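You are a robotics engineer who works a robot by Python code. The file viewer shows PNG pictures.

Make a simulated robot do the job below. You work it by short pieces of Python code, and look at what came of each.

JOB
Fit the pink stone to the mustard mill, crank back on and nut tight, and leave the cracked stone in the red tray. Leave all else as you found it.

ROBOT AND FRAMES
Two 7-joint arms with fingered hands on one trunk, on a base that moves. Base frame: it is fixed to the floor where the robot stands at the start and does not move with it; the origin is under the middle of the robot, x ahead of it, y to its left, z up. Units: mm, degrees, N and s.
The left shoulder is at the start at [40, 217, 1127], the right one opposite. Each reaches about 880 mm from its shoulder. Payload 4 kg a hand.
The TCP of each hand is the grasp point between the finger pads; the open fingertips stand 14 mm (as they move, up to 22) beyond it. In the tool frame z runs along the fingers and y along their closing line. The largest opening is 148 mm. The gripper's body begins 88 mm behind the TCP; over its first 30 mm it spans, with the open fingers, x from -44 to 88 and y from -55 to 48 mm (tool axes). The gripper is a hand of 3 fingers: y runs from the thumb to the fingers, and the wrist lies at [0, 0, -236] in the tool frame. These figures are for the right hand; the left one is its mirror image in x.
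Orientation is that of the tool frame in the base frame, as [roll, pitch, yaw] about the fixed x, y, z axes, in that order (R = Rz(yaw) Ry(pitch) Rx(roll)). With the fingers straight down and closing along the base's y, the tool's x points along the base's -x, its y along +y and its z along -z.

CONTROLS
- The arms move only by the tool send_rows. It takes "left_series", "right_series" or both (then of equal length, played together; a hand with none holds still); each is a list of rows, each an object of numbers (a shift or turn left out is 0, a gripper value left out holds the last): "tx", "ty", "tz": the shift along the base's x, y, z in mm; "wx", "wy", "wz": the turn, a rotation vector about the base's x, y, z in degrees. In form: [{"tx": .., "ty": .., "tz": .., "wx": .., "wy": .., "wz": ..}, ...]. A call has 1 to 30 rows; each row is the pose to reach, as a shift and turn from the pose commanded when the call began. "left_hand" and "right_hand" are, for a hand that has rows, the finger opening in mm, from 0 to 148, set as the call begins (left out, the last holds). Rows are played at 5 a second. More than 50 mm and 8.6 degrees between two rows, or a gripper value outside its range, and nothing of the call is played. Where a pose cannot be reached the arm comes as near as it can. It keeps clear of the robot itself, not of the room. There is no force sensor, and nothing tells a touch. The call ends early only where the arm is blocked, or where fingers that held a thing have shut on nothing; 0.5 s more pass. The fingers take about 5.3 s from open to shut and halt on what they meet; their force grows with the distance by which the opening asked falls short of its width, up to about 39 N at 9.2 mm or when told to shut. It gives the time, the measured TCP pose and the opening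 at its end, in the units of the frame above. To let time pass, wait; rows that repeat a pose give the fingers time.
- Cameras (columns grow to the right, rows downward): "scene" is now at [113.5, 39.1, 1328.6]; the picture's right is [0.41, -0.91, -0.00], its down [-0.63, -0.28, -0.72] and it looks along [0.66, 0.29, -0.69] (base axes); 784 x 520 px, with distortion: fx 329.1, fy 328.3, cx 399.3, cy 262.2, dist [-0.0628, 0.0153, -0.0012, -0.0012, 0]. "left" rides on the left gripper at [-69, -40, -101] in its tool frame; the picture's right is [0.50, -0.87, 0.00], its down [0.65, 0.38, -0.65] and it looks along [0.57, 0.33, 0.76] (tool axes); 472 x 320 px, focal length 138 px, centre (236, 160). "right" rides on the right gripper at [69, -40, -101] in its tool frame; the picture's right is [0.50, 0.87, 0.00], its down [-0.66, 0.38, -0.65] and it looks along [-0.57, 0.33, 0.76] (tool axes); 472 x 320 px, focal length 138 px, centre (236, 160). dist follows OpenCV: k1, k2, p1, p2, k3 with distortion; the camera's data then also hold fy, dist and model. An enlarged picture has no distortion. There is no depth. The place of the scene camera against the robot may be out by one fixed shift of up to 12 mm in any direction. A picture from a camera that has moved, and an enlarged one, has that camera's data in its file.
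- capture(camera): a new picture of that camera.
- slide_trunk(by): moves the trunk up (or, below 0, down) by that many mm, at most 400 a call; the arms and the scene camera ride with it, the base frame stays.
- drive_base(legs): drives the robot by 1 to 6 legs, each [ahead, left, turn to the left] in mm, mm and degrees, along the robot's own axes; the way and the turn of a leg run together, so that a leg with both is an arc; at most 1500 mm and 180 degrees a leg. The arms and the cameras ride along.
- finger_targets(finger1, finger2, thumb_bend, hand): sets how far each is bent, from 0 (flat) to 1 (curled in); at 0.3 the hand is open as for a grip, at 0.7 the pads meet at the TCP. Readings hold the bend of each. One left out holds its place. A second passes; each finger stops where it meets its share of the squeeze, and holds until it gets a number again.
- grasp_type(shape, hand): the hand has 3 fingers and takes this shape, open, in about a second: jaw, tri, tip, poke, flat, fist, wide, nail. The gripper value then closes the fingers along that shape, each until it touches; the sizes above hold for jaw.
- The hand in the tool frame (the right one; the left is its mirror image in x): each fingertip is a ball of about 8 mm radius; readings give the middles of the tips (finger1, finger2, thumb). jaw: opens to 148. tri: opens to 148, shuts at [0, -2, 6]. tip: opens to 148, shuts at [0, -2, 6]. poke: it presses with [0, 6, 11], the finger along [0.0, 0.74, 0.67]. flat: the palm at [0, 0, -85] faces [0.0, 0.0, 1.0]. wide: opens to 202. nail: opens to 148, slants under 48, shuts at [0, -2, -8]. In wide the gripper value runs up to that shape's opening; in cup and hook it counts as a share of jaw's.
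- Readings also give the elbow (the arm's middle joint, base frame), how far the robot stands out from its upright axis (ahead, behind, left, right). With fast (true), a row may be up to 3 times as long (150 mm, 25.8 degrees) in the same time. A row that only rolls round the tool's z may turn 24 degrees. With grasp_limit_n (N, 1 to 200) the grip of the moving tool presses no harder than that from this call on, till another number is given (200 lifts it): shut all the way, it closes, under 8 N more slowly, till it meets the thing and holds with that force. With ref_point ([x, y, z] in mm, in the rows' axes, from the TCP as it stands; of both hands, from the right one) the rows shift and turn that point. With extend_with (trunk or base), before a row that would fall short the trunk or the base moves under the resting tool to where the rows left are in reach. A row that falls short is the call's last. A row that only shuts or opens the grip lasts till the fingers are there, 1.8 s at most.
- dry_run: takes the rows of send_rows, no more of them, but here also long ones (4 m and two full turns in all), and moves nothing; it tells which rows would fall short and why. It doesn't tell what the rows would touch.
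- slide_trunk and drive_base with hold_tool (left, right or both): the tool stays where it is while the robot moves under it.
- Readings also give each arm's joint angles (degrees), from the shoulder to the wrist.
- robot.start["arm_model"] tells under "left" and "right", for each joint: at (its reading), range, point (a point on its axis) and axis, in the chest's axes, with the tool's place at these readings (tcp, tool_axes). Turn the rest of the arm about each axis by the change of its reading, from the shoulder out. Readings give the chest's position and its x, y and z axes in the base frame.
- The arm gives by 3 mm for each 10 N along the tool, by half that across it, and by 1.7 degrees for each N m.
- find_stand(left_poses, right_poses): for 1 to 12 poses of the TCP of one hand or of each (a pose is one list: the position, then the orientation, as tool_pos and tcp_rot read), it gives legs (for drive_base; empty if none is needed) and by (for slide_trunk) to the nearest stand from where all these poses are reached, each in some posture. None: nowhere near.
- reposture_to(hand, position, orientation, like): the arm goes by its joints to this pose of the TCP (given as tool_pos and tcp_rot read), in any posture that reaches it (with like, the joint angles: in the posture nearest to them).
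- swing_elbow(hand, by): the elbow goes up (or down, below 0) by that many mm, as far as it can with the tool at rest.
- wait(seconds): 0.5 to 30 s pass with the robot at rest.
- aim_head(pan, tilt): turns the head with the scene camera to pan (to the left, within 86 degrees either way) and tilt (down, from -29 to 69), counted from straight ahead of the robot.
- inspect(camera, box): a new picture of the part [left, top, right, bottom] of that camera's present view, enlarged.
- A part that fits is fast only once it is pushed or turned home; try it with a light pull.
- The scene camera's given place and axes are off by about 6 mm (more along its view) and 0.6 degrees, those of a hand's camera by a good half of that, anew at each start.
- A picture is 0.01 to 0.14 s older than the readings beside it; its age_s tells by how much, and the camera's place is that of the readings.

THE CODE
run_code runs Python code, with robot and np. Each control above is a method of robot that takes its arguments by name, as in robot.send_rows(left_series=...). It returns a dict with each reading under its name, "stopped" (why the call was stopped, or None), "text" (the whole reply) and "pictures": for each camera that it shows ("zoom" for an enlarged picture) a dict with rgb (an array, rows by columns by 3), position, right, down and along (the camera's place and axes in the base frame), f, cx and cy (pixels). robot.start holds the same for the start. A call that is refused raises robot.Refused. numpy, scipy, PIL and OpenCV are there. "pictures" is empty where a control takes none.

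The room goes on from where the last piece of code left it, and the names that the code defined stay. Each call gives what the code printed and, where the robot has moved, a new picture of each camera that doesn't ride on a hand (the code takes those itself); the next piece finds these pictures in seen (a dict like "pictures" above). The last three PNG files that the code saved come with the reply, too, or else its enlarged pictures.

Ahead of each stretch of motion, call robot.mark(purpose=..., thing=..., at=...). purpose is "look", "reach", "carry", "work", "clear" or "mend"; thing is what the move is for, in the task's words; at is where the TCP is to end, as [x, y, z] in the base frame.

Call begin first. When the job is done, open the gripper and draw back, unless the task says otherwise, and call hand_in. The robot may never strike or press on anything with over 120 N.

Request:
begin()

```text
The code runs in /workdir/runs/start0.
time: 0.0
left_tool_pos: [391.6, 427.9, 1070.9]
left_tcp_rot: [180.0, 0.1, -180.0]
left_finger_gap: 147.9
left_shape: jaw
left_bend: [0.3, 0.3, 0.3]
left_fingertips: [[-70.8, 41.1, 6.4], [71.1, 40.7, 5.6], [0.5, -82.4, 6.6]]
left_joint angles: [103.4, -12.8, 71.3, 105.2, 20.1, 136.0, 121.6]
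left_elbow: [387.6, 163.6, 1220.4]
right_tool_pos: [449.0, -50.7, 973.1]
right_tcp_rot: [-180.0, -0.1, 179.8]
right_finger_gap: 147.9
right_shape: jaw
right_bend: [0.3, 0.3, 0.3]
right_fingertips: [[70.8, 41.0, 6.0], [-71.6, 41.6, 5.8], [-0.4, -81.7, 6.4]]
right_joint angles: [97.2, 21.5, -83.8, 105.0, -121.8, 119.2, 134.1]
right_elbow: [389.4, -323.8, 1173.5]
trunk travel left (down, up): [-297.0, 209.0]
robot x, y, heading: [-2.2, 1.8, -0.0]
stands out: [532.0, 276.0, 488.0, 381.0]
chest position: [6.2, 0.3, 1125.6]
chest axes: [[1.0, 0.0, -0.0048], [0.0, 1.0, -0.0003], [0.0048, 0.0003, 1.0]]
head pan, tilt: [23.9, 43.6]
at 0 s; pictures: scene
```

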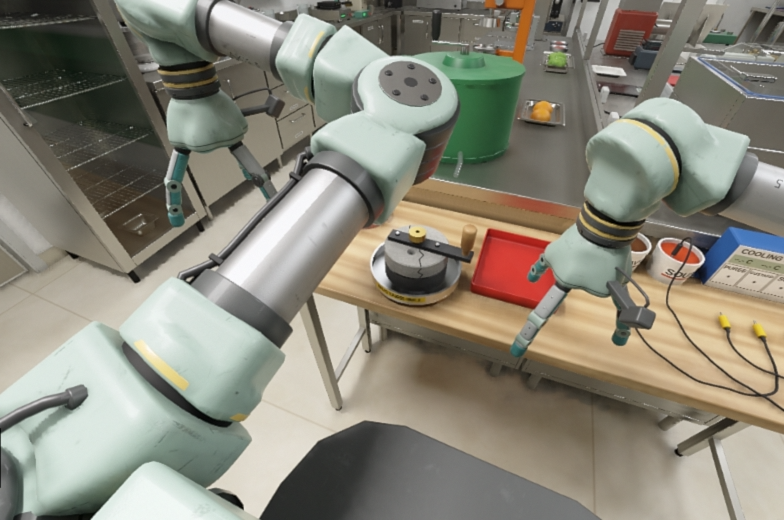

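```python
from PIL import Image
import cv2, json
print(robot.start.keys())
print(robot.start['arm_model'])
p=robot.start['pictures']['scene']; print({k:v for k,v in p.items() if k!='rgb'})
def save(p,name):
    Image.fromarray(np.asarray(p['rgb']).astype(np.uint8)).save(name)
r=robot.inspect(camera='scene',box=[355,200,495,320]); z=r['pictures']['zoom']; save(z,'a.png'); print({k:v for k,v in z.items() if k!='rgb'}, z['rgb'].shape)
z0=z
r=robot.capture(camera='left'); save(r['pictures']['left'],'b.png'); l0=r['pictures']['left']
r=robot.capture(camera='right'); save(r['pictures']['right'],'c.png'); r0=r['pictures']['right']
```

```text
dict_keys(['stopped', 'text', 'time', 'left_tool_pos', 'left_tcp_rot', 'left_finger_gap', 'left_shape', 'left_bend', 'left_fingertips', 'left_joint angles', 'left_elbow', 'right_tool_pos', 'right_tcp_rot', 'right_finger_gap', 'right_shape', 'right_bend', 'right_fingertips', 'right_joint angles', 'right_elbow', 'trunk travel left (down, up)', 'robot x, y, heading', 'stands out', 'chest position', 'chest axes', 'head pan, tilt', 'pictures', 'arm_model'])
{'left': {'at': [103.43, -12.83, 71.28, 105.17, 20.05, 136.03, 121.61], 'range': [[-66.0, 170.0], [-23.0, 147.0], [-147.0, 147.0], [2.0, 144.0], [-164.0, 164.0], [-164.0, 164.0], [-172.0, 172.0]], 'point': [[34.6, 146.0, 1.0], [34.6, 216.2, 1.1], [138.4, 191.8, 26.4], [384.4, 162.8, 96.3], [401.9, 248.0, 131.5], [378.4, 427.3, 186.1], [378.9, 427.3, 131.1]], 'axis': [[0.0, -1.0, -0.0003], [-0.237, -0.0003, 0.9715], [-0.9472, 0.2222, -0.231], [-0.2937, -0.3133, 0.9031], [0.1241, -0.9493, -0.289], [-0.4583, -0.7377, 0.4958], [-0.0088, -0.0006, 1.0]], 'slides': [False, False, False, False, False, False, False], 'tcp': [380.5, 427.4, -49.5], 'tool_axes': [[-1.0, 0.0, -0.0088], [0.0, 1.0, 0.0006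], [0.0088, 0.0006, -1.0]]}, 'right': {'at': [97.22, 21.48, -83.84, 104.95, -121.77, 119.17, 134.05], 'range': [[-66.0, 170.0], [-23.0, 147.0], [-147.0, 147.0], [2.0, 144.0], [-164.0, 164.0], [-164.0, 164.0], [-172.0, 172.0]], 'point': [[34.6, -146.8, 0.9], [34.6, -216.9, 0.9], [135.7, -257.1, 14.2], [382.0, -322.9, 49.8], [420.1, -238.5, 65.0], [438.5, -51.8, 87.2], [438.9, -51.7, 32.2]], 'axis': [[0.0, -1.0, -0.0003], [0.1303, 0.0003, -0.9915], [0.9226, -0.3663, 0.1212], [-0.1685, -0.1001, 0.9806], [0.0972, 0.9883, 0.1176], [-0.5966, 0.6247, -0.5037], [0.0075, 0.0015, -1.0]], 'slides': [False, False, False, False, False, False, False], 'tcp': [440.3, -51.5, -148.5], 'tool_axes': [[-1.0, 0.0027, -0.0075], [0.0027, 1.0, 0.0015], [0.0075, 0.0015, -1.0]]}}
{'position': array([ 113.5,   39.1, 1328.6]), 'right': array([ 0.4051, -0.9143, -0.0016]), 'down': array([-0.6342, -0.2797, -0.7208]), 'along': array([ 0.6585,  0.293 , -0.6932]), 'f': 329.1, 'cx': 399.3, 'cy': 262.2, 'fy': 328.3, 'dist': array([-0.0628,  0.0153, -0.0012, -0.0012,  0.    ]), 'model': 'radial', 'age_s': 0.054}
{'position': array([ 113.5,   39.1, 1328.6]), 'right': array([ 0.4051, -0.9143, -0.0016]), 'down': array([-0.6342, -0.2797, -0.7208]), 'along': array([ 0.6585,  0.293 , -0.6932]), 'f': 1412.9, 'cx': 280.1, 'cy': 269.5, 'age_s': 0.054} (521, 784, 3)
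at 0 s; pictures: a.png, b.png, c.png
```

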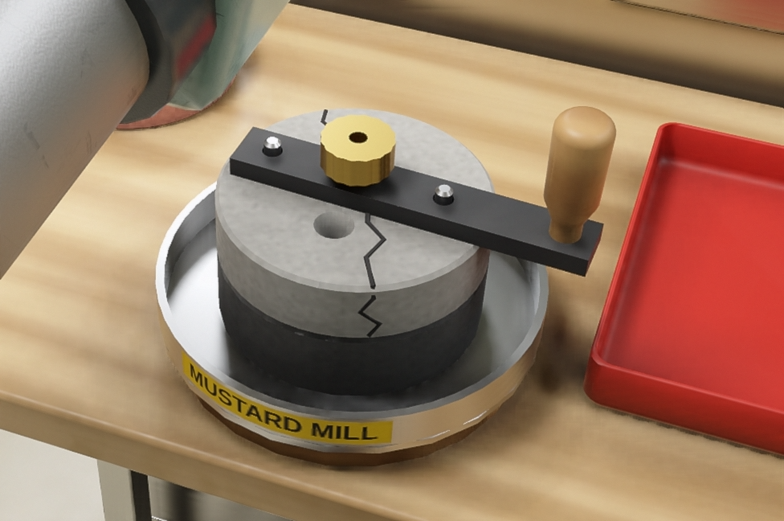

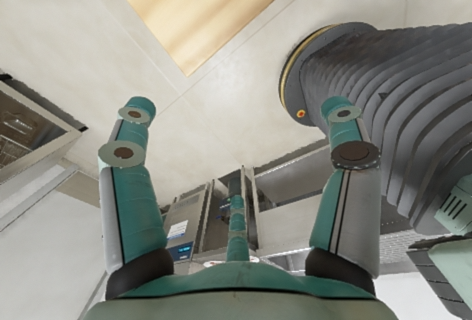

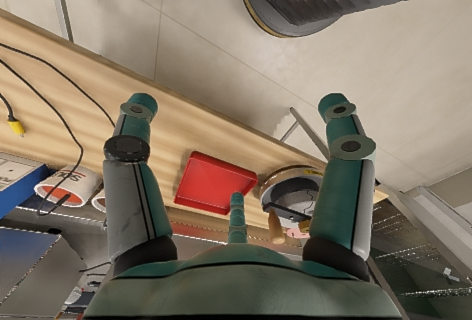

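```python
def zoom(cam,box,name):
    r=robot.inspect(camera=cam,box=box); z=r['pictures']['zoom']; save(z,name); return z
def info(p): return {k:v for k,v in p.items() if k!='rgb'}
za=zoom('scene',[290,150,590,350],'a.png')
zb=zoom('right',[240,150,360,250],'b.png')
zc=zoom('scene',[520,200,784,420],'c.png')
print(info(za),info(zb),info(r0),info(l0))
```

```text
{'position': array([ 113.5,   39.1, 1328.6]), 'right': array([ 0.4051, -0.9143, -0.0016]), 'down': array([-0.6342, -0.2797, -0.7208]), 'along': array([ 0.6585,  0.293 , -0.6932]), 'f': 831.6, 'cx': 283.7, 'cy': 291.5, 'age_s': 0.054} {'position': array([ 379.3,  -91.3, 1073. ]), 'right': array([-0.497 ,  0.8678,  0.0017]), 'down': array([0.6573, 0.3752, 0.6535]), 'along': array([ 0.5665,  0.3259, -0.7569]), 'f': 441.1, 'cx': 31.2, 'cy': 32.0, 'age_s': 0.023} {'position': array([ 379.3,  -91.3, 1073. ]), 'right': array([-0.497 ,  0.8678,  0.0017]), 'down': array([0.6573, 0.3752, 0.6535]), 'along': array([ 0.5665,  0.3259, -0.7569]), 'f': 137.9, 'cx': 236.0, 'cy': 160.0, 'age_s': 0.023} {'position': array([ 458.8,  388.8, 1171.5]), 'right': array([-5.003e-01, -8.658e-01,  7.000e-04]), 'down': array([-0.6544,  0.3787,  0.6544]), 'along': array([-0.5669,  0.327 , -0.7561]), 'f': 137.9, 'cx': 236.0, 'cy': 160.0, 'age_s': 0.046}
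at 0 s; pictures: a.png, b.png, c.png
```

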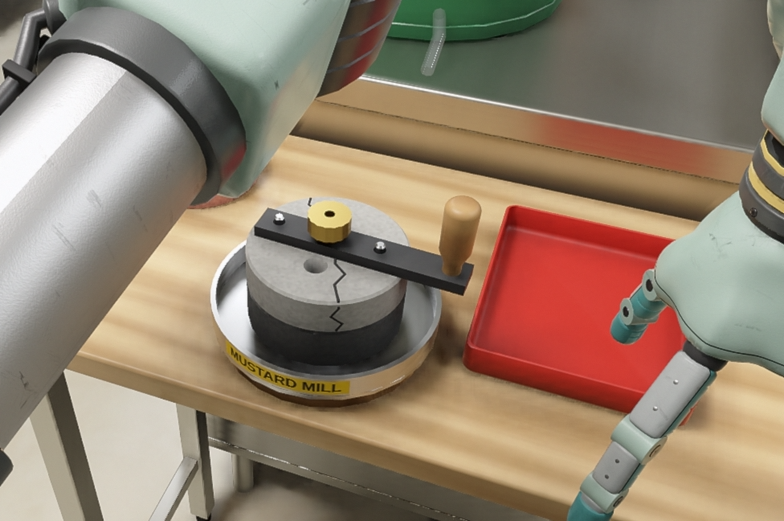

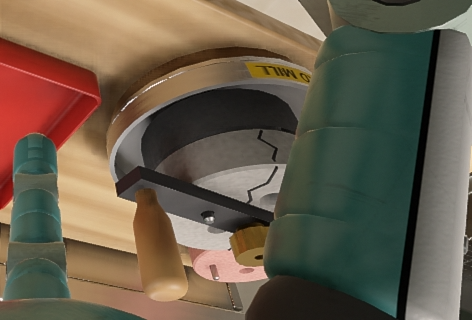

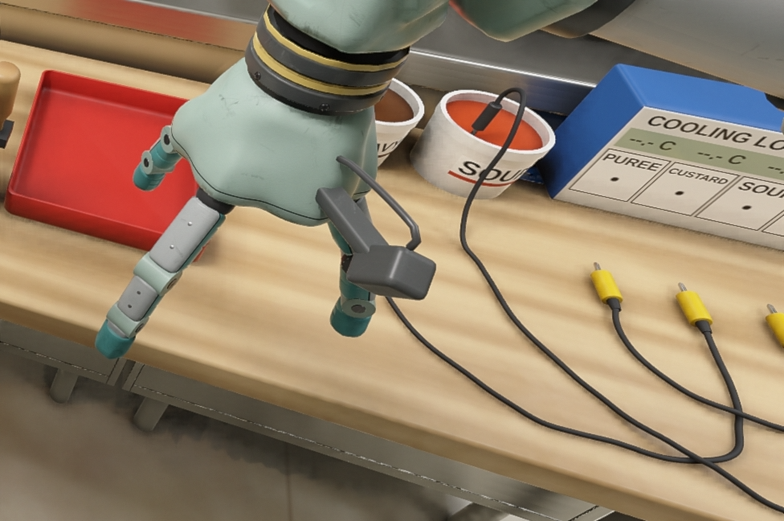

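```python
from scipy.spatial.transform import Rotation as Rot
def ray(p,uv):
    u,v=uv
    if 'dist' in p:
        K=np.array([[p['f'],0,p['cx']],[0,p.get('fy',p['f']),p['cy']],[0,0,1]])
        x,y=cv2.undistortPoints(np.array([[[u,v]]],float),K,np.array(p['dist']))[0,0]
    else:
        x,y=(u-p['cx'])/p['f'],(v-p['cy'])/p.get('fy',p['f'])
    d=np.array(p['right'])*x+np.array(p['down'])*y+np.array(p['along'])
    return np.array(p['position'],float),d/np.linalg.norm(d)
def onz(p,uv,z):
    o,d=ray(p,uv); return o+d*(z-o[2])/d[2]
def tri(*obs):
    A=np.zeros((3,3));b=np.zeros(3);R=[]
    for p,uv in obs:
        o,d=ray(p,uv);M=np.eye(3)-np.outer(d,d);A+=M;b+=M@o;R.append((M,o))
    x=np.linalg.solve(A,b)
    return x.round(1),[round(float(np.linalg.norm(M@(x-o))),1) for M,o in R]
def proj(p,X):
    X=np.atleast_2d(np.array(X,float))-np.array(p['position'])
    x=X@np.array(p['right'])/(X@np.array(p['along'])); y=X@np.array(p['down'])/(X@np.array(p['along']))
    if 'dist' in p:
        k1,k2,p1,p2,k3=p['dist']; r2=x*x+y*y; c=1+k1*r2+k2*r2**2+k3*r2**3
        x,y=x*c+2*p1*x*y+p2*(r2+2*x*x), y*c+p1*(r2+2*y*y)+2*p2*x*y
    return np.stack([p['cx']+p['f']*x,p['cy']+p.get('fy',p['f'])*y],1)
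print('pin',tri((z0,(444,190)),(zb,(209,219))))
print('bar end near top corner',tri((z0,(587,260)),(zb,(139,177))))
print('bar end far top corner',tri((z0,(603,223)),(zb,(117,196))))
print('bar end near bottom corner',tri((z0,(585,276)),(zb,(139,166))))
print('handle top',tri((z0,(584,118)),(zb,(168,292))))
print('tray near-left top corner',tri((z0,(594,358)),(zb,(99,98))))
print('tray near-left bottom corner',tri((z0,(589,400)),(zb,(94,74))))
print('crack top',tri((z0,(374,288)),(zb,(277,167))))
print('crack bot',tri((z0,(369,336)),(zb,(260,130))))
print('label',tri((z0,(393,423)),(zb,(252,77))))
```

```text
pin (array([575.5, 164.8, 924.5]), [2.2, 2.2])
bar end near top corner (array([565.3,  96.6, 917.5]), [2.4, 2.4])
bar end far top corner (array([588.1,  95.9, 919.9]), [2.4, 2.4])
bar end near bottom corner (array([562.3,  95.8, 911.2]), [2.6, 2.6])
handle top (array([575.6, 110.3, 980.4]), [1.5, 1.5])
tray near-left top corner (array([581.5,  86.9, 843.7]), [2.0, 2.0])
tray near-left bottom corner (array([580.1,  84.9, 818.2]), [3.2, 3.2])
crack top (array([519.4, 175.7, 910.7]), [2.4, 2.4])
crack bot (array([519.6, 176.8, 880.7]), [2.4, 2.4])
label (array([496.6, 155.8, 857.5]), [2.7, 2.7])
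at 0 s; pictures: none, as the robot has not moved
```

```python
s0=robot.start['pictures']['scene']
for n,p,uv,z in [('front edge',za,(78,352),820),('front edge',za,(560,490),820),('back edge',za,(290,137),820),('back edge',za,(730,218),820),
 ('tray NL',za,(468,342),843),('tray FL',za,(508,206),843),('tray NR',zc,(205,245),843),
 ('stone L',z0,(216,190),910),('stone R',z0,(495,200),910),('stone near',z0,(340,291),910),('stone far',z0,(360,110),910),
 ('nut top',z0,(357,137),938),('nut L',z0,(321,136),938),('nut R',z0,(395,138),938),('pinL',z0,(272,142),926),('pinR',z0,(444,190),926),
 ('pink near bottom',z0,(150,128),820),('base front',s0,(365,422),300),('base front',s0,(560,495),300)]:
    print(n,onz(p,uv,z).round(1))
print('table corner (left cam)',onz(l0,(187,76),820).round(1))
z1=zoom('scene',[372,218,462,278],'a.png')
z2=zoom('right',[275,205,335,250],'b.png')
z3=zoom('scene',[230,300,630,520],'c.png')
```

```text
front edge [463.  379.5 820. ]
front edge [490.5  -6.5 820. ]
back edge [822.2 346.5 820. ]
back edge [ 865.5 -100.5  820. ]
tray NL [580.9  87.4 843. ]
tray FL [766.4  98.  843. ]
tray NR [585.1 -80.7 843. ]
stone L [547.  263.8 910. ]
stone R [591.5 145.8 910. ]
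stone near [509.4 187.7 910. ]
stone far [628.6 225.8 910. ]
nut top [575.5 207.3 938. ]
nut L [569.7 222.1 938. ]
nut R [581.6 191.7 938. ]
pinL [570.7 246.4 926. ]
pinR [570.6 164.1 926. ]
pink near bottom [674.4 371.  820. ]
base front [409.2 285.1 300. ]
base front [ 443.8 -281.1  300. ]
table corner (left cam) [461.7 511.7 820. ]
at 0 s; pictures: a.png, b.png, c.png
```

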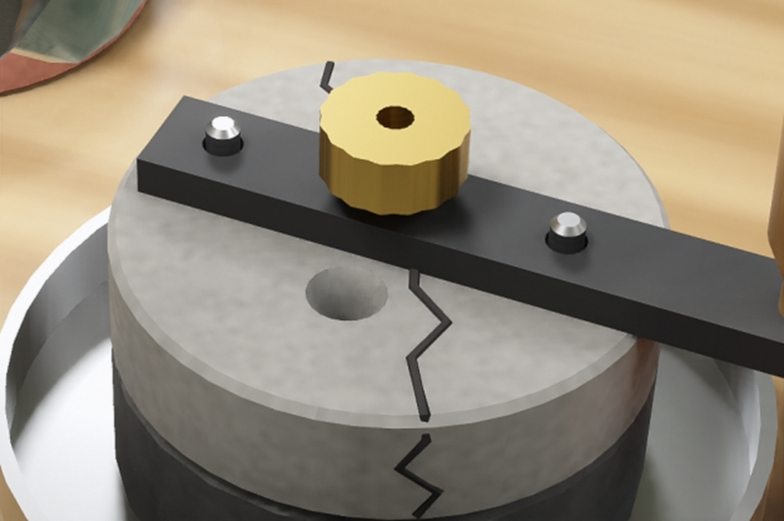

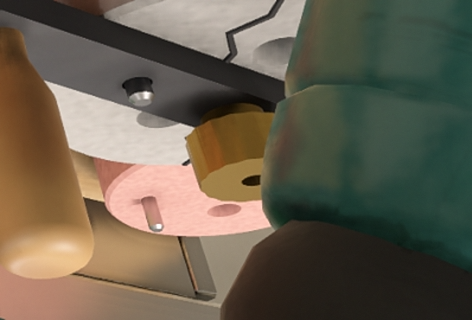

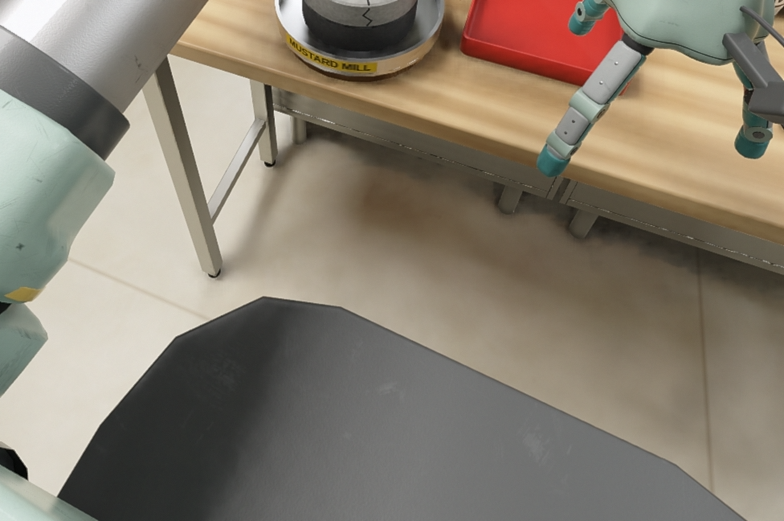

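```python
from scipy.optimize import least_squares
np.set_printoptions(suppress=True,precision=2,linewidth=160)
print('pink pin base',onz(z2,(150,200),850),'pin top',onz(z2,(157,228),867),'feed hole',onz(z2,(224,211),850),'edge',onz(z2,(104,195),850),onz(z2,(200,236),850),onz(z2,(130,168),850),onz(z2,(265,228),850))
print('table leg',onz(z3,(213,275),0))
AM=robot.start['arm_model']
def fk(h,q):
    m=AM[h]; R=np.eye(3); t=np.zeros(3); pts=[]
    for i in range(7):
        a=np.array(m['axis'][i]);a/=np.linalg.norm(a);p=np.array(m['point'][i])
        pts.append(R@p+t)
        Ri=Rot.from_rotvec(a*np.radians(q[i]-m['at'][i])).as_matrix()
        t=R@(p-Ri@p)+t; R=R@Ri
    return R@np.array(m['tcp'])+t, R@np.array(m['tool_axes']).T, np.array(pts)
def Rdown(yaw): return Rot.from_euler('xyz',[180,0,yaw],degrees=True).as_matrix()
def ik(h,pos,R,q0,chest,w=0.02,elbz=None):
    lo,hi=np.array(AM[h]['range']).T
    def f(q):
        p,Rq,pts=fk(h,q)
        e=[p+chest-pos,300*Rot.from_matrix(Rq@R.T).as_rotvec(),w*(q-q0)]
        if elbz is not None: e.append([0.1*(pts[3][2]+chest[2]-elbz)])
        return np.concatenate(e)
    s=least_squares(f,np.clip(q0,lo+1,hi-1),bounds=(lo,hi))
    return s.x,np.linalg.norm(s.fun[:6]),fk(h,s.x)[2][3]+chest
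ch=np.array([6.2,0.3,1125.6])+[130,120,0]
qR=np.array(AM['right']['at']);qL=np.array(AM['left']['at'])
for yaw in (180,160,200):
    print('R nut',yaw,*ik('right',[570,205,935],Rdown(yaw),qR,ch))
rng=np.random.default_rng(0)
lo,hi=np.array(AM['left']['range']).T
for k in range(14):
    q,e,el=ik('left',[570,180,925],Rdown(90),rng.uniform(lo,hi),ch,w=0.001,elbz=1120)
    if e<1: print('L crank',q,round(e,2),el)
print(robot.find_stand(left_poses=[[570,180,925,180,0,90],[675,5,840,180,0,90],[730,400,840,180,0,150]],right_poses=[[570,205,935,180,0,180]])['text'])
```

```text
pink pin base [765.89 389.59 850.  ] pin top [761.51 383.07 867.  ] feed hole [756.35 437.18 850.  ] edge [773.48 362.6  850.  ] [789.34 453.22 850.  ] [740.86 350.25 850.  ] [761.99 477.04 850.  ]
table leg [494.71 479.95   0.  ]
R nut 180 [  92.62    0.72  -85.55   89.65 -125.81  116.01  140.46] 0.0030102353073084153 [ 535.82  -71.31 1147.3 ]
R nut 160 [  90.84    0.55  -83.21   89.64 -129.53  119.47  158.61] 0.0032371678444106772 [ 536.19  -70.29 1137.12]
R nut 200 [  94.19    0.82  -87.59   89.65 -122.66  113.07  121.91] 0.004601564299792565 [ 535.24  -71.87 1156.22]
L crank [  87.84   22.97  -81.07  108.58 -130.94  121.73 -136.35] 0.0 [ 518.65  451.6  1120.  ]
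L crank [  87.84   22.97  -81.08  108.58 -130.94  121.73 -136.35] 0.0 [ 518.65  451.6  1120.01]
L crank [  87.84   22.98  -81.09  108.57  132.86 -121.72  127.41] 0.0 [ 518.64  451.63 1120.  ]
legs: [[225.0, 75.0, 0.0]]
by: 100.0
at 0 s; pictures: scene
```

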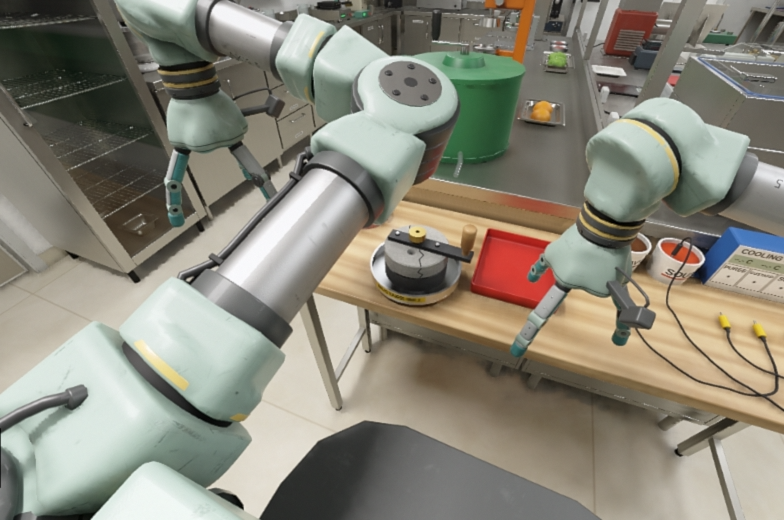

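```python
for q4 in (2,10,20,30,45,60):
    q=qL.copy();q[3]=q4;pts=fk('left',q)[2];print(q4,np.linalg.norm(pts[5]-pts[1]))
qA=np.array([88,23,-81,108,-131,121,-136.]);qB=np.array([88,23,-81,108,133,-121,127.])
for b in ([150,120,0],[170,110,0],[160,100,-40]):
    ch=np.array([6.2,0.3,1125.6])+b
    print(b)
    for n,pos in (('mill',[570,205,900]),('millhi',[570,205,980]),('tray',[675,5,840]),('trayhi',[675,5,930]),('pink',[730,412,840]),('pinkhi',[730,412,940]),('crankset',[550,400,830])):
        print('  ',n,*ik('left',pos,Rdown(150),qA+[0,0,0,0,0,0,60],ch))
    print('   R',*ik('right',[570,205,935],Rdown(180),qR,ch))
ch=np.array([6.2,0.3,1125.6])
for k in range(20):
    q,e,el=ik('left',[391.6,427.9,1070.9],Rdown(180),rng.uniform(lo,hi),ch,w=0.001,elbz=1200)
    if e<1: print('L now',q,round(e,2),el)
```

```text
2 643.9286245262012
10 645.8094329975645
20 643.8167872060939
30 637.0146012489063
45 617.9236513700159
60 588.4903494208089
[150, 120, 0]
   mill [  84.66   27.56  -81.72  115.39 -132.51  120.13  -73.56] 0.0013960343742931342 [ 527.48  478.99 1101.3 ]
   millhi [  93.79   26.84  -78.01  113.13 -125.77  126.33  -77.12] 0.0009016659372808296 [ 528.7   475.04 1157.07]
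   tray [  81.81   -8.64  -86.39   59.82 -134.57  109.73  -87.2 ] 0.014885628084351454 [ 544.23  251.88 1079.51]
   trayhi [  91.43   -8.61  -84.51   60.22 -130.5   117.27  -90.5 ] 0.015598350469255961 [ 547.16  252.14 1140.2 ]
   pink [  82.51   40.19  -86.68   75.87 -128.47  105.77 -117.83] 0.0099166737941149 [ 487.1   549.18 1091.06]
   pinkhi [  94.24   40.26  -88.79   75.93 -126.57  116.48 -123.12] 0.01123927065413393 [ 488.03  549.47 1150.94]
   crankset [  76.66   59.14  -85.58  122.57 -133.09  106.46  -90.44] 0.005169264564504946 [ 399.02  634.57 1080.9 ]
   R [  92.17    0.96  -84.82   94.06 -126.3   116.79  144.22] 0.002394231344044054 [ 556.06  -72.84 1144.79]
[170, 110, 0]
   mill [  84.05   29.52  -81.04  120.45 -132.61  120.94  -70.97] 0.002221218555702852 [ 542.14  480.51 1098.56]
   millhi [  93.25   28.74  -76.68  118.14 -125.2   127.11  -74.37] 0.0015506967797283093 [ 544.09  476.33 1154.26]
   tray [  81.25   -5.25  -86.31   68.72 -135.51  110.97  -82.42] 0.01019965725951176 [ 568.1   263.13 1075.45]
   trayhi [  90.89   -5.29  -83.93   69.08 -130.91  118.17  -85.49] 0.010832731257683087 [ 571.56  262.99 1137.25]
   pink [  82.11   43.94  -86.56   81.77 -128.63  105.81 -115.69] 0.008211788896372594 [ 492.44  558.23 1090.99]
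   pinkhi [  94.18   44.    -88.41   81.83 -126.61  116.84 -121.14] 0.009428316180700183 [ 493.53  558.5  1149.68]
   crankset [  76.17   62.39  -85.77  126.42 -133.19  105.89  -89.51] 0.0058021461151424635 [ 401.81  636.19 1083.06]
   R [  91.77   -0.6   -84.19   96.48 -126.82  117.52  147.81] 0.0024563636459416405 [ 575.39  -72.91 1142.52]
[160, 100, -40]
   mill [  88.94   30.68  -79.24  118.31 -128.58  123.47  -75.01] 0.0015745321992312238 [ 530.06  477.37 1087.91]
   millhi [  98.46   29.67  -76.05  114.17 -122.1   129.76  -79.68] 0.001454689222308124 [ 527.66  471.81 1144.38]
   tray [  85.64   -4.11  -85.31   68.53 -133.2   113.96  -85.25] 0.010666687872684814 [ 562.18  260.31 1063.41]
   trayhi [  95.44   -4.71  -83.42   66.48 -128.66  121.03  -89.78] 0.012579889659318413 [ 560.17  256.64 1126.2 ]
   pink [  87.04   43.7   -87.37   78.84 -127.59  110.01 -120.45] 0.009605419408973345 [ 485.42  547.03 1074.85]
   pinkhi [  99.45   42.63  -90.37   76.47 -125.82  120.81 -127.18] 0.012017194954095157 [ 485.78  541.64 1135.48]
   crankset [  81.61   63.29  -84.09  124.82 -129.72  110.84  -94.64] 0.005395868136162338 [ 390.33  629.24 1062.93]
   R [  96.63   -2.36  -82.71   91.2  -123.52  119.47  143.81] 0.0029378986556431444 [ 561.43  -71.83 1133.99]
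L now [ 99.55 -11.68  67.52 104.3   16.8  143.82 115.58] 0.0 [ 396.77  169.7  1199.99]
L now [ 135.51   70.21 -114.32  104.32  157.77 -132.48  172.  ] 0.35 [ 153.89  550.79 1225.34]
L now [ 135.51   70.21 -114.32  104.32  157.77 -132.48  172.  ] 0.35 [ 153.89  550.79 1225.34]
L now [ 99.55 -11.68  67.52 104.3   16.8  143.82 115.58] 0.0 [ 396.77  169.7  1199.99]
L now [  99.55  -11.69   67.53  104.33  -49.52 -143.8    49.25] 0.0 [ 396.76  169.65 1200.  ]
L now [ -44.44  109.82   65.64  104.3   157.8  -132.49  172.  ] 0.35 [ 153.89  550.78 1225.32]
L now [ 99.55 -11.68  67.53 104.3   16.81 143.81 115.59] 0.0 [ 396.77  169.69 1200.01]
L now [ -58.67  108.6    84.25  104.31 -130.46  143.77 -111.4 ] 0.0 [ 165.67  553.09 1200.01]
L now [ 121.25   71.43  -95.67  104.33 -130.49  143.78 -111.4 ] 0.0 [ 165.69  553.11 1199.99]
L now [ -44.44  109.82   65.64  104.3   157.8  -132.49  172.  ] 0.35 [ 153.89  550.78 1225.32]
L now [ -44.44  109.82   65.64  104.3   157.8  -132.49  172.  ] 0.35 [ 153.89  550.78 1225.32]
L now [  99.55  -11.69   67.53  104.33  -49.51 -143.8    49.25] 0.0 [ 396.77  169.66 1200.  ]
at 0 s; pictures: none, as the robot has not moved
```

```python
ch=np.array([6.2,0.3,1125.6])
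for tgt,yaw in (([392,350,1060],270),([420,380,1050],270),([420,380,1050],240)):
    q,e,el=ik('left',tgt,Rdown(yaw),np.array([110,55,-85,110,-125,135,0.]),ch,w=0.001,elbz=1180)
    print(tgt,yaw,q,e,el)
    for s in np.linspace(0,1,9):
        p,R,pts=fk('left',qL+(q-qL)*s); print('  ',p+ch,R[:,2],pts[3]+ch,pts[5]+ch)
```

```text
[392, 350, 1060] 270 [ 104.19   64.58  -75.27  112.93 -132.5   147.99   -7.42] 1.8052513479326966e-05 [ 216.2   533.79 1180.  ]
   [ 386.7  427.7 1076.1] [ 0.01  0.   -1.  ] [ 390.6  163.1 1221.9] [ 384.6  427.6 1311.7]
   [ 261.71  471.89 1156.95] [-0.24  0.13 -0.96] [ 391.88  220.3  1231.58] [ 317.18  442.22 1384.01]
   [ 153.79  441.1  1231.45] [-0.46  0.07 -0.88] [ 385.19  274.9  1237.41] [ 262.68  423.72 1439.66]
   [  98.42  357.38 1284.13] [-0.58 -0.11 -0.81] [ 371.84  326.42 1238.98] [ 233.91  384.03 1475.03]
   [ 111.43  261.25 1303.26] [-0.53 -0.33 -0.78] [ 352.65  374.86 1236.02] [ 236.11  339.06 1487.42]
   [ 182.02  195.61 1283.92] [-0.36 -0.46 -0.81] [ 327.87  420.26 1228.44] [ 265.92  304.69 1475.16]
   [ 277.67  189.08 1229.28] [-0.15 -0.44 -0.89] [ 297.23  462.45 1216.32] [ 312.47  292.92 1437.89]
   [ 358.25  246.45 1149.75] [-0.01 -0.27 -0.96] [ 260.17  500.73 1199.98] [ 360.08  308.95 1376.92]
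   [ 392.  350. 1060.] [ 0. -0. -1.] [ 216.2   533.79 1180.  ] [ 392.02  349.97 1295.61]
[420, 380, 1050] 270 [ 105.25   65.16  -80.3   105.55 -133.62  144.01  -13.57] 1.7571636381164292e-05 [ 213.25  535.4  1180.  ]
   [ 386.7  427.7 1076.1] [ 0.01  0.   -1.  ] [ 390.6  163.1 1221.9] [ 384.6  427.6 1311.7]
   [ 260.87  474.24 1162.97] [-0.25  0.14 -0.96] [ 391.56  220.57 1232.64] [ 319.78  440.96 1388.65]
   [ 151.28  441.85 1244.46] [-0.5   0.09 -0.86] [ 384.51  275.27 1239.33] [ 268.55  420.83 1447.73]
   [  97.32  352.45 1302.93] [-0.62 -0.12 -0.77] [ 370.84  326.84 1241.48] [ 244.43  380.16 1484.87]
   [ 117.58  250.08 1324.28] [-0.57 -0.37 -0.73] [ 351.42  375.35 1238.76] [ 252.61  336.11 1497.14]
   [ 200.25  183.12 1302.07] [-0.38 -0.52 -0.77] [ 326.44  420.95 1231.04] [ 288.85  305.66 1482.75]
   [ 307.68  184.04 1239.63] [-0.14 -0.5  -0.86] [ 295.52  463.46 1218.4 ] [ 340.66  301.23 1441.36]
   [ 392.98  257.2  1149.53] [ 0.01 -0.3  -0.95] [ 257.97  502.1  1201.18] [ 390.49  327.46 1374.4 ]
   [ 420.  380. 1050.] [ 0. -0. -1.] [ 213.25  535.4  1180.  ] [ 420.03  379.98 1285.61]
[420, 380, 1050] 240 [ 105.25   65.16  -80.31  105.55 -133.62  144.01  -43.57] 3.337763268963702e-05 [ 213.24  535.41 1180.  ]
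   [ 386.7  427.7 1076.1] [ 0.01  0.   -1.  ] [ 390.6  163.1 1221.9] [ 384.6  427.6 1311.7]
   [ 260.86  474.24 1162.97] [-0.25  0.14 -0.96] [ 391.56  220.57 1232.64] [ 319.78  440.96 1388.65]
   [ 151.28  441.85 1244.46] [-0.5   0.09 -0.86] [ 384.51  275.27 1239.34] [ 268.55  420.83 1447.73]
   [  97.32  352.44 1302.93] [-0.62 -0.12 -0.77] [ 370.84  326.84 1241.48] [ 244.43  380.15 1484.88]
   [ 117.58  250.08 1324.28] [-0.57 -0.37 -0.73] [ 351.42  375.35 1238.76] [ 252.61  336.11 1497.14]
   [ 200.25  183.12 1302.07] [-0.38 -0.52 -0.77] [ 326.44  420.95 1231.04] [ 288.84  305.66 1482.76]
   [ 307.68  184.04 1239.64] [-0.14 -0.5  -0.86] [ 295.51  463.46 1218.4 ] [ 340.66  301.23 1441.36]
   [ 392.99  257.2  1149.53] [ 0.01 -0.3  -0.95] [ 257.97  502.1  1201.18] [ 390.48  327.46 1374.4 ]
   [ 420.  380. 1050.] [ 0. -0. -1.] [ 213.24  535.41 1180.  ] [ 420.02  379.98 1285.61]
at 0 s; pictures: none, as the robot has not moved
```

```python
for uv in [(330,140),(365,170),(400,208),(440,238)]: print('col L',onz(l0,uv,820),onz(l0,uv,300))
for uv in [(290,36),(340,24),(380,12),(420,1)]: print('col R',onz(r0,uv,820),onz(r0,uv,300))
for uv in [(281,90),(290,55),(320,28),(298,122)]: print('disc L',onz(l0,uv,200))
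for uv in [(245,5),(255,25),(280,37)]: print('disc R',onz(r0,uv,200))
print('cabinet foot',onz(s0,(135,281),0))
def ikw(pos,yaw,base,q0=qR,elbz=None,h='right'):
    Rb=Rot.from_euler('z',base[2],degrees=True).as_matrix()
    pl=Rb.T@(np.array(pos,float)-[base[0],base[1],0])
    q,e,el=ik(h,pl,Rb.T@Rdown(yaw),np.array(q0,float),np.array([6.2,0.3,1125.6]),elbz=elbz)
    return q.round(0),round(e,1),(Rb@el+[base[0],base[1],0]).round(0)
for base in ([165,280,10],[160,270,15],[170,300,5]):
    print(base)
    for n,pos in (('nut',[570,205,935]),('nuthi',[570,205,1025]),('tray',[675,5,840]),('pink',[730,412,840]),('pinkhi',[730,412,940]),('set',[550,380,830]),('set2',[730,230,830])):
        print('  ',n,*ikw(pos,180,base))
```

```text
col L [122.8  257.34 820.  ] [-374.26   62.86  300.  ]
col L [-78.57 162.68 820.  ] [-873.54 -171.85  300.  ]
col L [-467.24    8.4   820.  ] [-1837.19  -554.35   300.  ]
col L [-1072.75  -286.59   820.  ] [-3338.48 -1285.75   300.  ]
col R [338.04 -29.49 820.  ] [253.23  97.56 300.  ]
col R [296.8   18.99 820.  ] [127.23 245.67 300.  ]
col R [265.01  52.77 820.  ] [ 30.12 348.89 300.  ]
col R [235.95  85.05 820.  ] [-58.69 447.5  300.  ]
disc L [103.46 256.86 200.  ]
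disc L [253.87 156.1  200.  ]
disc L [286.41  -6.87 200.  ]
disc L [-175.82  215.88  200.  ]
disc R [ 259.45 -114.24  200.  ]
disc R [288.37 -42.44 200.  ]
disc R [263.04  83.48 200.  ]
cabinet foot [ 626.3 1910.8    0. ]
[165, 280, 10]
   nut [  91.   38.  -82.  126. -125.  119.  148.] 0.0 [ 579.  -72. 1136.]
   nuthi [ 102.   37.  -78.  121. -116.  126.  142.] 0.0 [ 574.  -67. 1197.]
   tray [  84.   63.  -92.  106. -126.  101.  112.] 0.0 [ 487. -199. 1107.]
   pink [  84.   -0.  -90.   57. -128.  105.  124.] 0.0 [ 595.  168. 1093.]
   pinkhi [  95.   -0.  -89.   57. -124.  114.  120.] 0.0 [ 596.  168. 1158.]
   set [  79.   10.  -88.  107. -138.  114.  159.] 0.0 [ 601.  105. 1057.]
   set2 [  83.   29.  -90.   86. -128.  104.  125.] 0.0 [ 596.  -14. 1087.]
[160, 270, 15]
   nut [  90.   42.  -81.  128. -125.  120.  150.] 0.0 [ 593.  -71. 1134.]
   nuthi [ 102.   41.  -77.  123. -116.  127.  145.] 0.0 [ 589.  -66. 1194.]
   tray [  84.   69.  -92.  109. -126.  101.  115.] 0.0 [ 495. -206. 1109.]
   pink [  84.    6.  -90.   61. -128.  106.  127.] 0.0 [ 609.  161. 1092.]
   pinkhi [  94.    6.  -89.   61. -124.  114.  123.] 0.0 [ 610.  161. 1157.]
   set [  78.   14.  -88.  108. -138.  114.  161.] 0.0 [ 613.  108. 1055.]
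   set2 [  82.   34.  -89.   89. -129.  104.  127.] 0.0 [ 608.  -21. 1086.]
[170, 300, 5]
   nut [  91.   36.  -83.  124. -124.  118.  144.] 0.0 [ 559.  -72. 1138.]
   nuthi [ 102.   34.  -79.  119. -116.  126.  138.] 0.0 [ 553.  -67. 1200.]
   tray [  85.   58.  -92.  102. -125.  101.  108.] 0.0 [ 473. -186. 1106.]
   pink [  85.   -4.  -91.   56. -127.  105.  122.] 0.0 [ 584.  174. 1093.]
   pinkhi [  95.   -4.  -90.   56. -123.  114.  117.] 0.0 [ 584.  174. 1159.]
   set [  79.    7.  -89.  107. -138.  113.  157.] 0.0 [ 589.  103. 1059.]
   set2 [  83.   24.  -91.   83. -128.  104.  121.] 0.0 [ 582.   -6. 1088.]
at 0 s; pictures: none, as the robot has not moved
```

```python
ST={'r':robot.start}
def show(r):
    ST['r']=r
    print('t',r['time'],'stop',r['stopped'],'pos',r['right_tool_pos'],'rot',r['right_tcp_rot'],'gap',r['right_finger_gap'],'tips',r['right_fingertips'],'bend',r['right_bend'],'q',r['right_joint angles'],'elb',r['right_elbow'])
robot.mark(purpose='reach',thing='nut',at=[570,170,1030])
rows=[dict(tx=-66*s,ty=-132*s,tz=57*s,wz=-28*s) for s in (0.1,0.3,0.52,0.74,0.92,1)]
r=robot.send_rows(right_series=rows,right_hand=60); show(r); print(r['pictures'].keys())
s1=r['pictures'].get('scene')
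r=robot.drive_base(legs=[[189,252,12]]); show(r); print(r['text'])
r=robot.aim_head(pan=-20,tilt=48); show(r)
```

```text
t 2.6 stop None pos [380.8, -185.4, 1029.0] rot [179.7, -0.3, 152.0] gap 58.9 tips [[31.5, 19.8, 6.2], [-31.9, 18.8, 6.0], [-0.1, -38.0, 5.8]] bend [0.54, 0.54, 0.54] q [101.7, 43.8, -75.4, 123.7, -117.1, 130.0, 154.3] elb [316.7, -448.4, 1192.0]
dict_keys([])
t 5.3 stop None pos [570.4, 174.3, 1030.2] rot [180.0, -0.2, 164.0] gap 58.7 tips [[31.5, 19.8, 6.2], [-31.9, 18.8, 6.0], [-0.1, -38.0, 5.8]] bend [0.54, 0.54, 0.54] q [101.9, 43.6, -75.6, 123.5, -117.1, 130.2, 154.3] elb [562.1, -96.9, 1194.8]
time: 5.3
left_tool_pos: [454.7, 774.9, 1070.6]
left_tcp_rot: [179.9, -0.2, -168.1]
left_finger_gap: 147.9
left_shape: jaw
left_bend: [0.3, 0.3, 0.3]
left_fingertips: [[-70.8, 41.1, 6.4], [71.1, 40.7, 5.6], [0.5, -82.4, 6.6]]
left_joint angles: [103.4, -12.8, 71.3, 105.0, 20.0, 136.1, 121.7]
left_elbow: [508.6, 516.6, 1222.1]
right_tool_pos: [570.4, 174.3, 1030.2]
right_tcp_rot: [180.0, -0.2, 164.0]
right_finger_gap: 58.7
right_shape: jaw
right_bend: [0.54, 0.54, 0.54]
right_fingertips: [[31.5, 19.8, 6.2], [-31.9, 18.8, 6.0], [-0.1, -38.0, 5.8]]
right_joint angles: [101.9, 43.6, -75.6, 123.5, -117.1, 130.2, 154.3]
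right_elbow: [562.1, -96.9, 1194.8]
trunk travel left (down, up): [-297.0, 209.0]
robot x, y, heading: [160.7, 273.6, 12.0]
stands out: [487.0, 276.0, 488.0, 517.0]
chest position: [165.8, 277.8, 1125.3]
chest axes: [[0.9784, 0.2065, -0.0051], [-0.2065, 0.9784, -0.0003], [0.0049, 0.0013, 1.0]]
head pan, tilt: [23.9, 43.6]
t 6.8 stop None pos [570.2, 173.3, 1029.7] rot [179.9, -0.1, 164.0] gap 58.7 tips [[31.5, 19.8, 6.2], [-31.9, 18.8, 6.0], [-0.1, -38.0, 5.8]] bend [0.54, 0.54, 0.54] q [101.9, 43.6, -75.6, 123.6, -117.1, 130.2, 154.3] elb [565.6, -98.8, 1193.6]
at 7 s; pictures: scene
```

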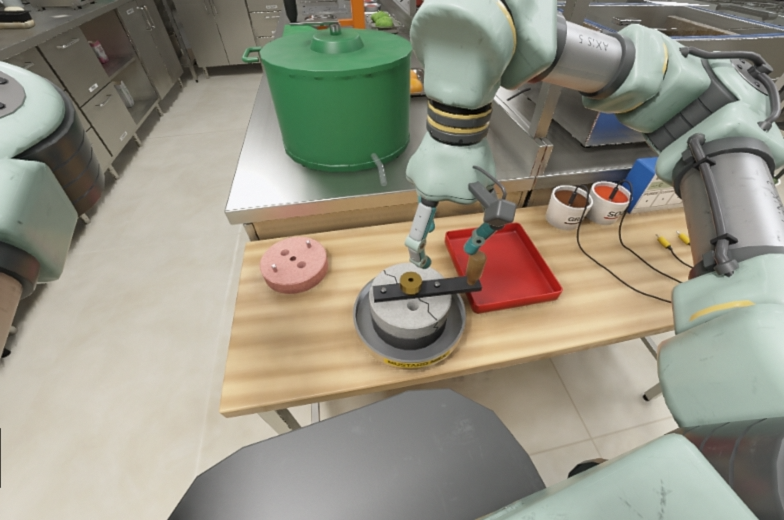

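```python
s2=seen['scene']; print(info(s2))
A1=zoom('scene',[360,245,495,335],'a.png')
r=robot.capture(camera='right'); h1=r['pictures']['right']; save(h1,'b.png'); print(info(h1)); print(proj(h1,[[570,205,938],[570,110,920],[570,246,926]]))
A2=zoom('scene',[245,230,345,297],'c.png')
P1=dict(ST['r'])
```

```text
{'position': array([ 275.2,  268.1, 1321.6]), 'right': array([-0.14, -0.99,  0.  ]), 'down': array([-0.74,  0.1 , -0.67]), 'along': array([ 0.66, -0.09, -0.75]), 'f': 329.1, 'cx': 399.3, 'cy': 262.2, 'fy': 328.3, 'dist': array([-0.06,  0.02, -0.  , -0.  ,  0.  ]), 'model': 'radial', 'age_s': 0.027}
{'position': array([ 492.8,  153.8, 1130.6]), 'right': array([-0.24,  0.97,  0.  ]), 'down': array([0.74, 0.18, 0.65]), 'along': array([ 0.63,  0.16, -0.76]), 'f': 137.9, 'cx': 236.0, 'cy': 160.0, 'age_s': 0.029}
[[256.84 119.41]
 [193.81  99.49]
 [280.46 121.97]]
at 7 s; pictures: a.png, b.png, c.png
```

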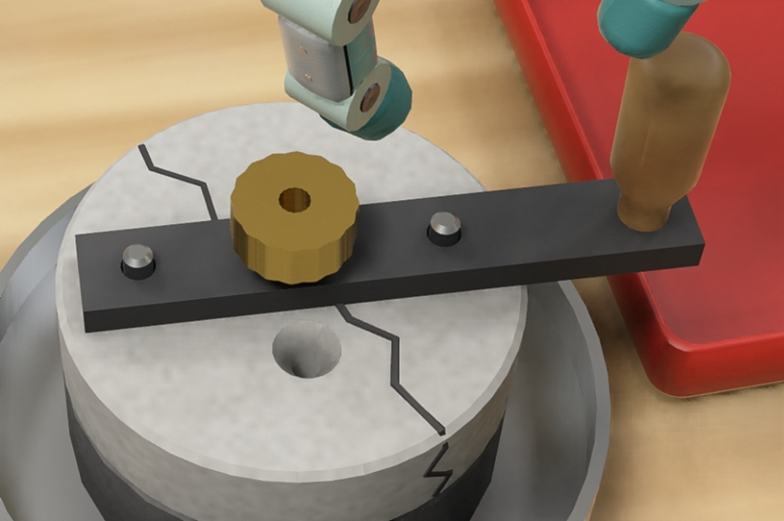

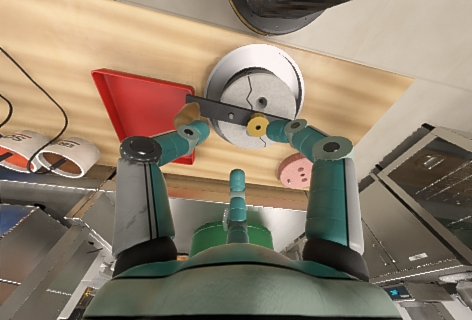

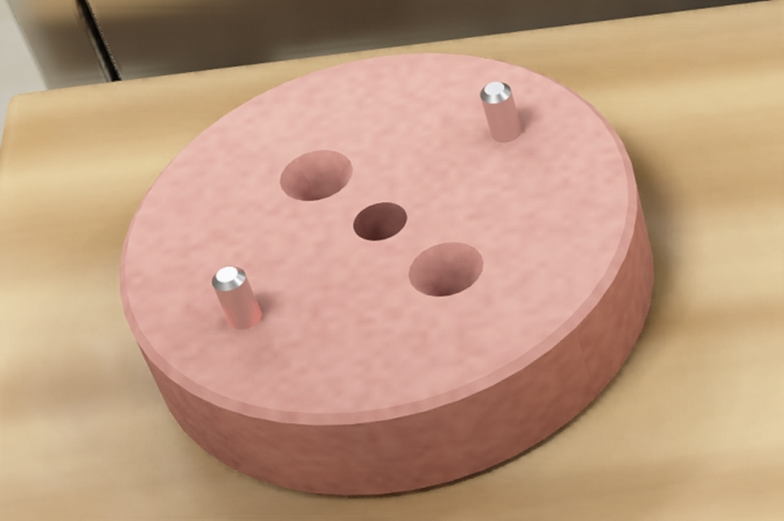

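```python
H1=zoom('right',[205,85,305,153],'a.png')
H2=zoom('right',[262,148,332,195],'b.png')
H3=zoom('right',[160,90,320,200],'c.png')
```

```text
at 7 s; pictures: a.png, b.png, c.png
```

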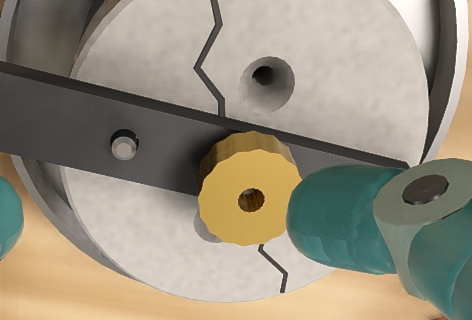

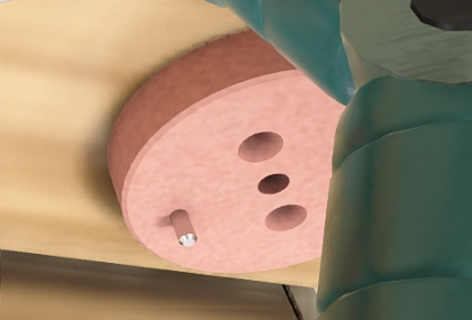

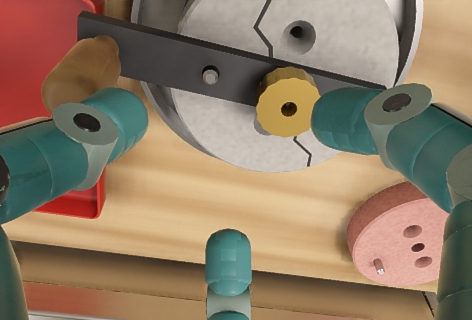

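```python
OBS=[]  # (name, cam, pic, uv)
def add(cam,p,**k):
    for n,uv in k.items(): OBS.append((n,cam,p,np.array(uv,float)))
add('scene',z1,nut=(395,117),pinR=(568,218),pinL=(223,122),feed=(346.5,293),c1=(447,322),c2=(412,358),bLN=(138,157),bLF=(184,96),bLNb=(139,191))
add('scene',z0,bRN=(587,260),bRNb=(585,276),bRF=(603,223))
add('scene',A1,nut=(294.5,200),pinR=(445,220),pinL=(137,252),feed=(306.5,348),c1=(395,340),c2=(396,384),c3=(152,168),c4=(205,185),bLN=(83,313),bLF=(76,235),bLNb=(86,333),bRN=(705,243),bRNb=(700,264))
add('scene',A2,pc=(380,221),pf1=(446,269),pf2=(316,175),ppF=(496,89))
add('right',H1,nut=(251.5,200),pinR=(123,150),feed=(267,84),c1=(198,67),c2=(218,22),c3=(286,273),c4=(262,253))
add('right',H2,pc=(273.5,184),pf1=(261,147),pf2=(286,218),ppF=(188.5,241))
add('right',H3,bRN=(79,16))
add('right',z2,nut=(253,180),pinR=(141.5,103),c1=(230,35),c2=(267,18),pf2=(224,211),ppF=(157,229))
add('right',zb,bRN=(139,177),bRF=(117,196))
CAL={'scene':np.zeros(6),'right':np.zeros(6)}
def corr(p,cam,c=None):
    c=CAL[cam] if c is None else c
    R=np.array([p['right'],p['down'],p['along']]).T
    R2=R@Rot.from_rotvec(np.radians(c[3:])).as_matrix()
    q=dict(p); q['position']=np.array(p['position'])+R@c[:3]; q['right'],q['down'],q['along']=R2.T
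    return q
KNOWN={}
SAMEZ=[['feed','c1','c2','c3','c4'],['bLN','bLF','bRN','bRF'],['pinL','pinR'],['pc','pf1','pf2'],['bLNb','bRNb']]
def BA(verbose=True):
    names=sorted({o[0] for o in OBS if o[0] not in KNOWN})
    X0=[tri(*[(o[2],o[3]) for o in OBS if o[0]==n])[0] for n in names]
    def unpack(x):
        P={n:x[12+3*i:15+3*i] for i,n in enumerate(names)};P.update(KNOWN);return {'scene':x[:6],'right':x[6:12]},P
    def f(x):
        C,P=unpack(x);e=[]
        for n,cam,p,uv in OBS:
            q=corr(p,cam,C[cam]); d=np.linalg.norm(P[n]-q['position'])
            e.append((proj(q,P[n])[0]-uv)/p['f']*d/(0.3+d*0.001))
        e.append(x[:6]/[5,5,8,.6,.6,.6]);e.append(x[6:12]/[2,2,3,.3,.3,.3])
        for g in SAMEZ:
            z=np.array([P[n][2] for n in g]);e.append((z-z.mean())/0.3)
        return np.concatenate(e)
    s=least_squares(f,np.concatenate([np.zeros(12)]+X0),loss='soft_l1')
    C,P=unpack(s.x);CAL.update(C)
    sd=np.sqrt(np.diag(np.linalg.inv(s.jac.T@s.jac)))
    if verbose:
        print(C,sd[:12])
        for i,n in enumerate(names):print(n,P[n],sd[12+3*i:15+3*i],[round(float(np.linalg.norm(s.fun[2*j:2*j+2])),1) for j,o in enumerate(OBS) if o[0]==n])
    return P
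PT=BA()
q=corr(A1,'scene'); zn=PT['nut'][2]
print('nut dia',np.linalg.norm(onz(q,(231,203),zn)-onz(q,(359,197),zn)))
q=corr(z1,'scene');a=onz(q,(385,165),zn);print(a)
for dz in (14,16,18,20): print(dz,proj(q,a-[0,0,dz]))
```

```text
{'scene': array([-2.53, -0.66, -7.79,  0.24,  0.12, -0.21]), 'right': array([-0.46, -2.05, -1.8 , -0.07, -0.08, -0.23])} [3.38 3.18 3.48 0.29 0.28 0.19 1.54 2.35 2.81 0.23 0.23 0.16]
bLF [591.86 266.98 918.53] [1.97 1.86 3.59] [0.4, 0.3]
bLN [565.91 267.17 918.53] [1.96 1.84 3.59] [0.5, 0.3]
bLNb [564.82 266.69 910.28] [2.15 1.87 3.95] [0.3, 0.2]
bRF [592.07  97.6  918.56] [1.7  1.62 3.59] [0.5, 0.4]
bRN [565.95  96.5  918.45] [1.42 1.56 3.57] [1.0, 0.6, 0.6, 1.1]
bRNb [565.    96.41 910.3 ] [1.8  1.59 3.94] [0.3, 0.3]
c1 [551.58 185.02 910.54] [1.55 1.61 3.63] [0.5, 0.2, 0.2, 0.2]
c2 [537.66 187.22 910.53] [1.58 1.62 3.63] [0.5, 0.4, 0.7, 1.6]
c3 [619.67 242.88 910.54] [1.66 1.66 3.65] [0.1, 0.0]
c4 [612.59 229.68 910.56] [1.76 1.69 3.65] [1.8, 1.0]
feed [551.45 208.78 910.54] [1.6  1.64 3.64] [0.4, 0.7, 0.2]
nut [578.28 209.07 940.8 ] [1.56 1.62 3.69] [0.1, 0.3, 0.2, 0.1]
pc [735.06 416.76 850.22] [2.18 2.71 4.86] [0.1, 0.1]
pf1 [715.88 399.05 850.22] [2.1  2.6  4.85] [0.0, 0.0]
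pf2 [753.64 434.65 850.23] [2.26 2.87 4.85] [0.2, 0.4, 0.6]
pinL [578.18 251.1  925.95] [1.89 1.82 3.67] [0.2, 0.1]
pinR [578.18 166.71 925.96] [1.48 1.57 3.64] [0.3, 0.4, 0.5, 0.2]
ppF [763.15 385.76 865.73] [2.23 2.57 4.71] [0.5, 0.3, 0.7]
nut dia 33.94644618395944
[561.52 204.74 940.8 ]
14 [[382.55 214.21]]
16 [[382.21 221.08]]
18 [[381.88 227.93]]
20 [[381.54 234.74]]
at 7 s; pictures: none, as the robot has not moved
```

```python
def pose(r=None):
    r=r or ST['r']; return np.array(r['right_tool_pos'],float),Rot.from_euler('xyz',r['right_tcp_rot'],degrees=True).as_matrix()
p,R=pose()
q=corr(h1,'right')
for uv in ((331,147),(296,126)):
    o,d=ray(q,uv);o=R.T@(o-p);d=R.T@d;print('thumb joint',o+d*(12-o[0])/d[0])
q=corr(A1,'scene');print('handle base',onz(q,(644,212),918.5))
for z in (975,980,985,990):print(z,proj(q,[578.5,110,z]))
print('handle w',np.linalg.norm(onz(q,(629,70),975)-onz(q,(731,80),975)))
```

```text
thumb joint [ 12.   281.57 198.3 ]
thumb joint [ 12.   148.83 186.92]
handle base [579.01 109.53 918.5 ]
975 [[680.12  75.5 ]]
980 [[683.73  62.13]]
985 [[687.4   48.54]]
990 [[691.12  34.74]]
handle w 25.798676678892914
at 7 s; pictures: none, as the robot has not moved
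```

```python
q=corr(h1,'right')
for uv in ((140,148),(187,130),(118,150)):
    o,d=ray(q,uv);o=R.T@(o-p);d=R.T@d;print('thumb joint',o+d*(11-o[0])/d[0])
tips=np.array(ST['r']['right_fingertips'])@R.T+p
print(proj(corr(H3,'right'),tips),proj(H3,tips)); print(proj(corr(A1,'scene'),tips))
im=np.array(H3['rgb']).copy(); im=cv2.resize(im,None,fx=2,fy=2,interpolation=cv2.INTER_CUBIC)
for t in tips:
    q=corr(H3,'right');u=proj(q,t)[0]; rr=8*q['f']/np.linalg.norm(t-q['position'])
    cv2.circle(im,(int(u[0]*2),int(u[1]*2)),int(rr*2),(255,255,0),1)
Image.fromarray(im).save('a.png')
```

```text
thumb joint [ 11.   -63.59 -43.81]
thumb joint [ 11.   -48.26 -10.98]
thumb joint [ 11.   -69.99 -49.81]
[[333.71 136.51]
 [227.42 255.53]
 [119.04 132.85]] [[332.91 128.86]
 [225.93 251.38]
 [115.06 125.89]]
[[ 365.46   75.52]
 [ 393.69 -114.15]
 [ 630.3     1.35]]
at 7 s; pictures: a.png
```

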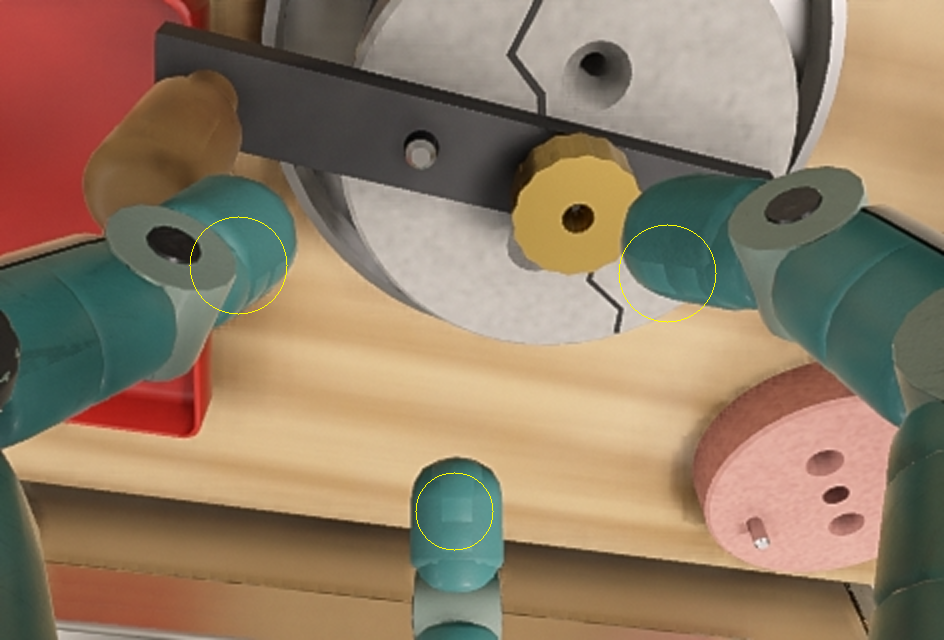

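```python
A3=zoom('scene',[395,200,505,273],'a.png')
H4=zoom('right',[180,112,292,188],'b.png')
def up(p,name,k=2,box=None):
    im=np.array(p['rgb']).astype(np.uint8)
    if box: im=im[box[1]:box[3],box[0]:box[2]]
    Image.fromarray(cv2.resize(im,None,fx=k,fy=k,interpolation=cv2.INTER_CUBIC)).save(name)
up(H4,'b.png')
```

```text
at 7 s; pictures: a.png, b.png
```

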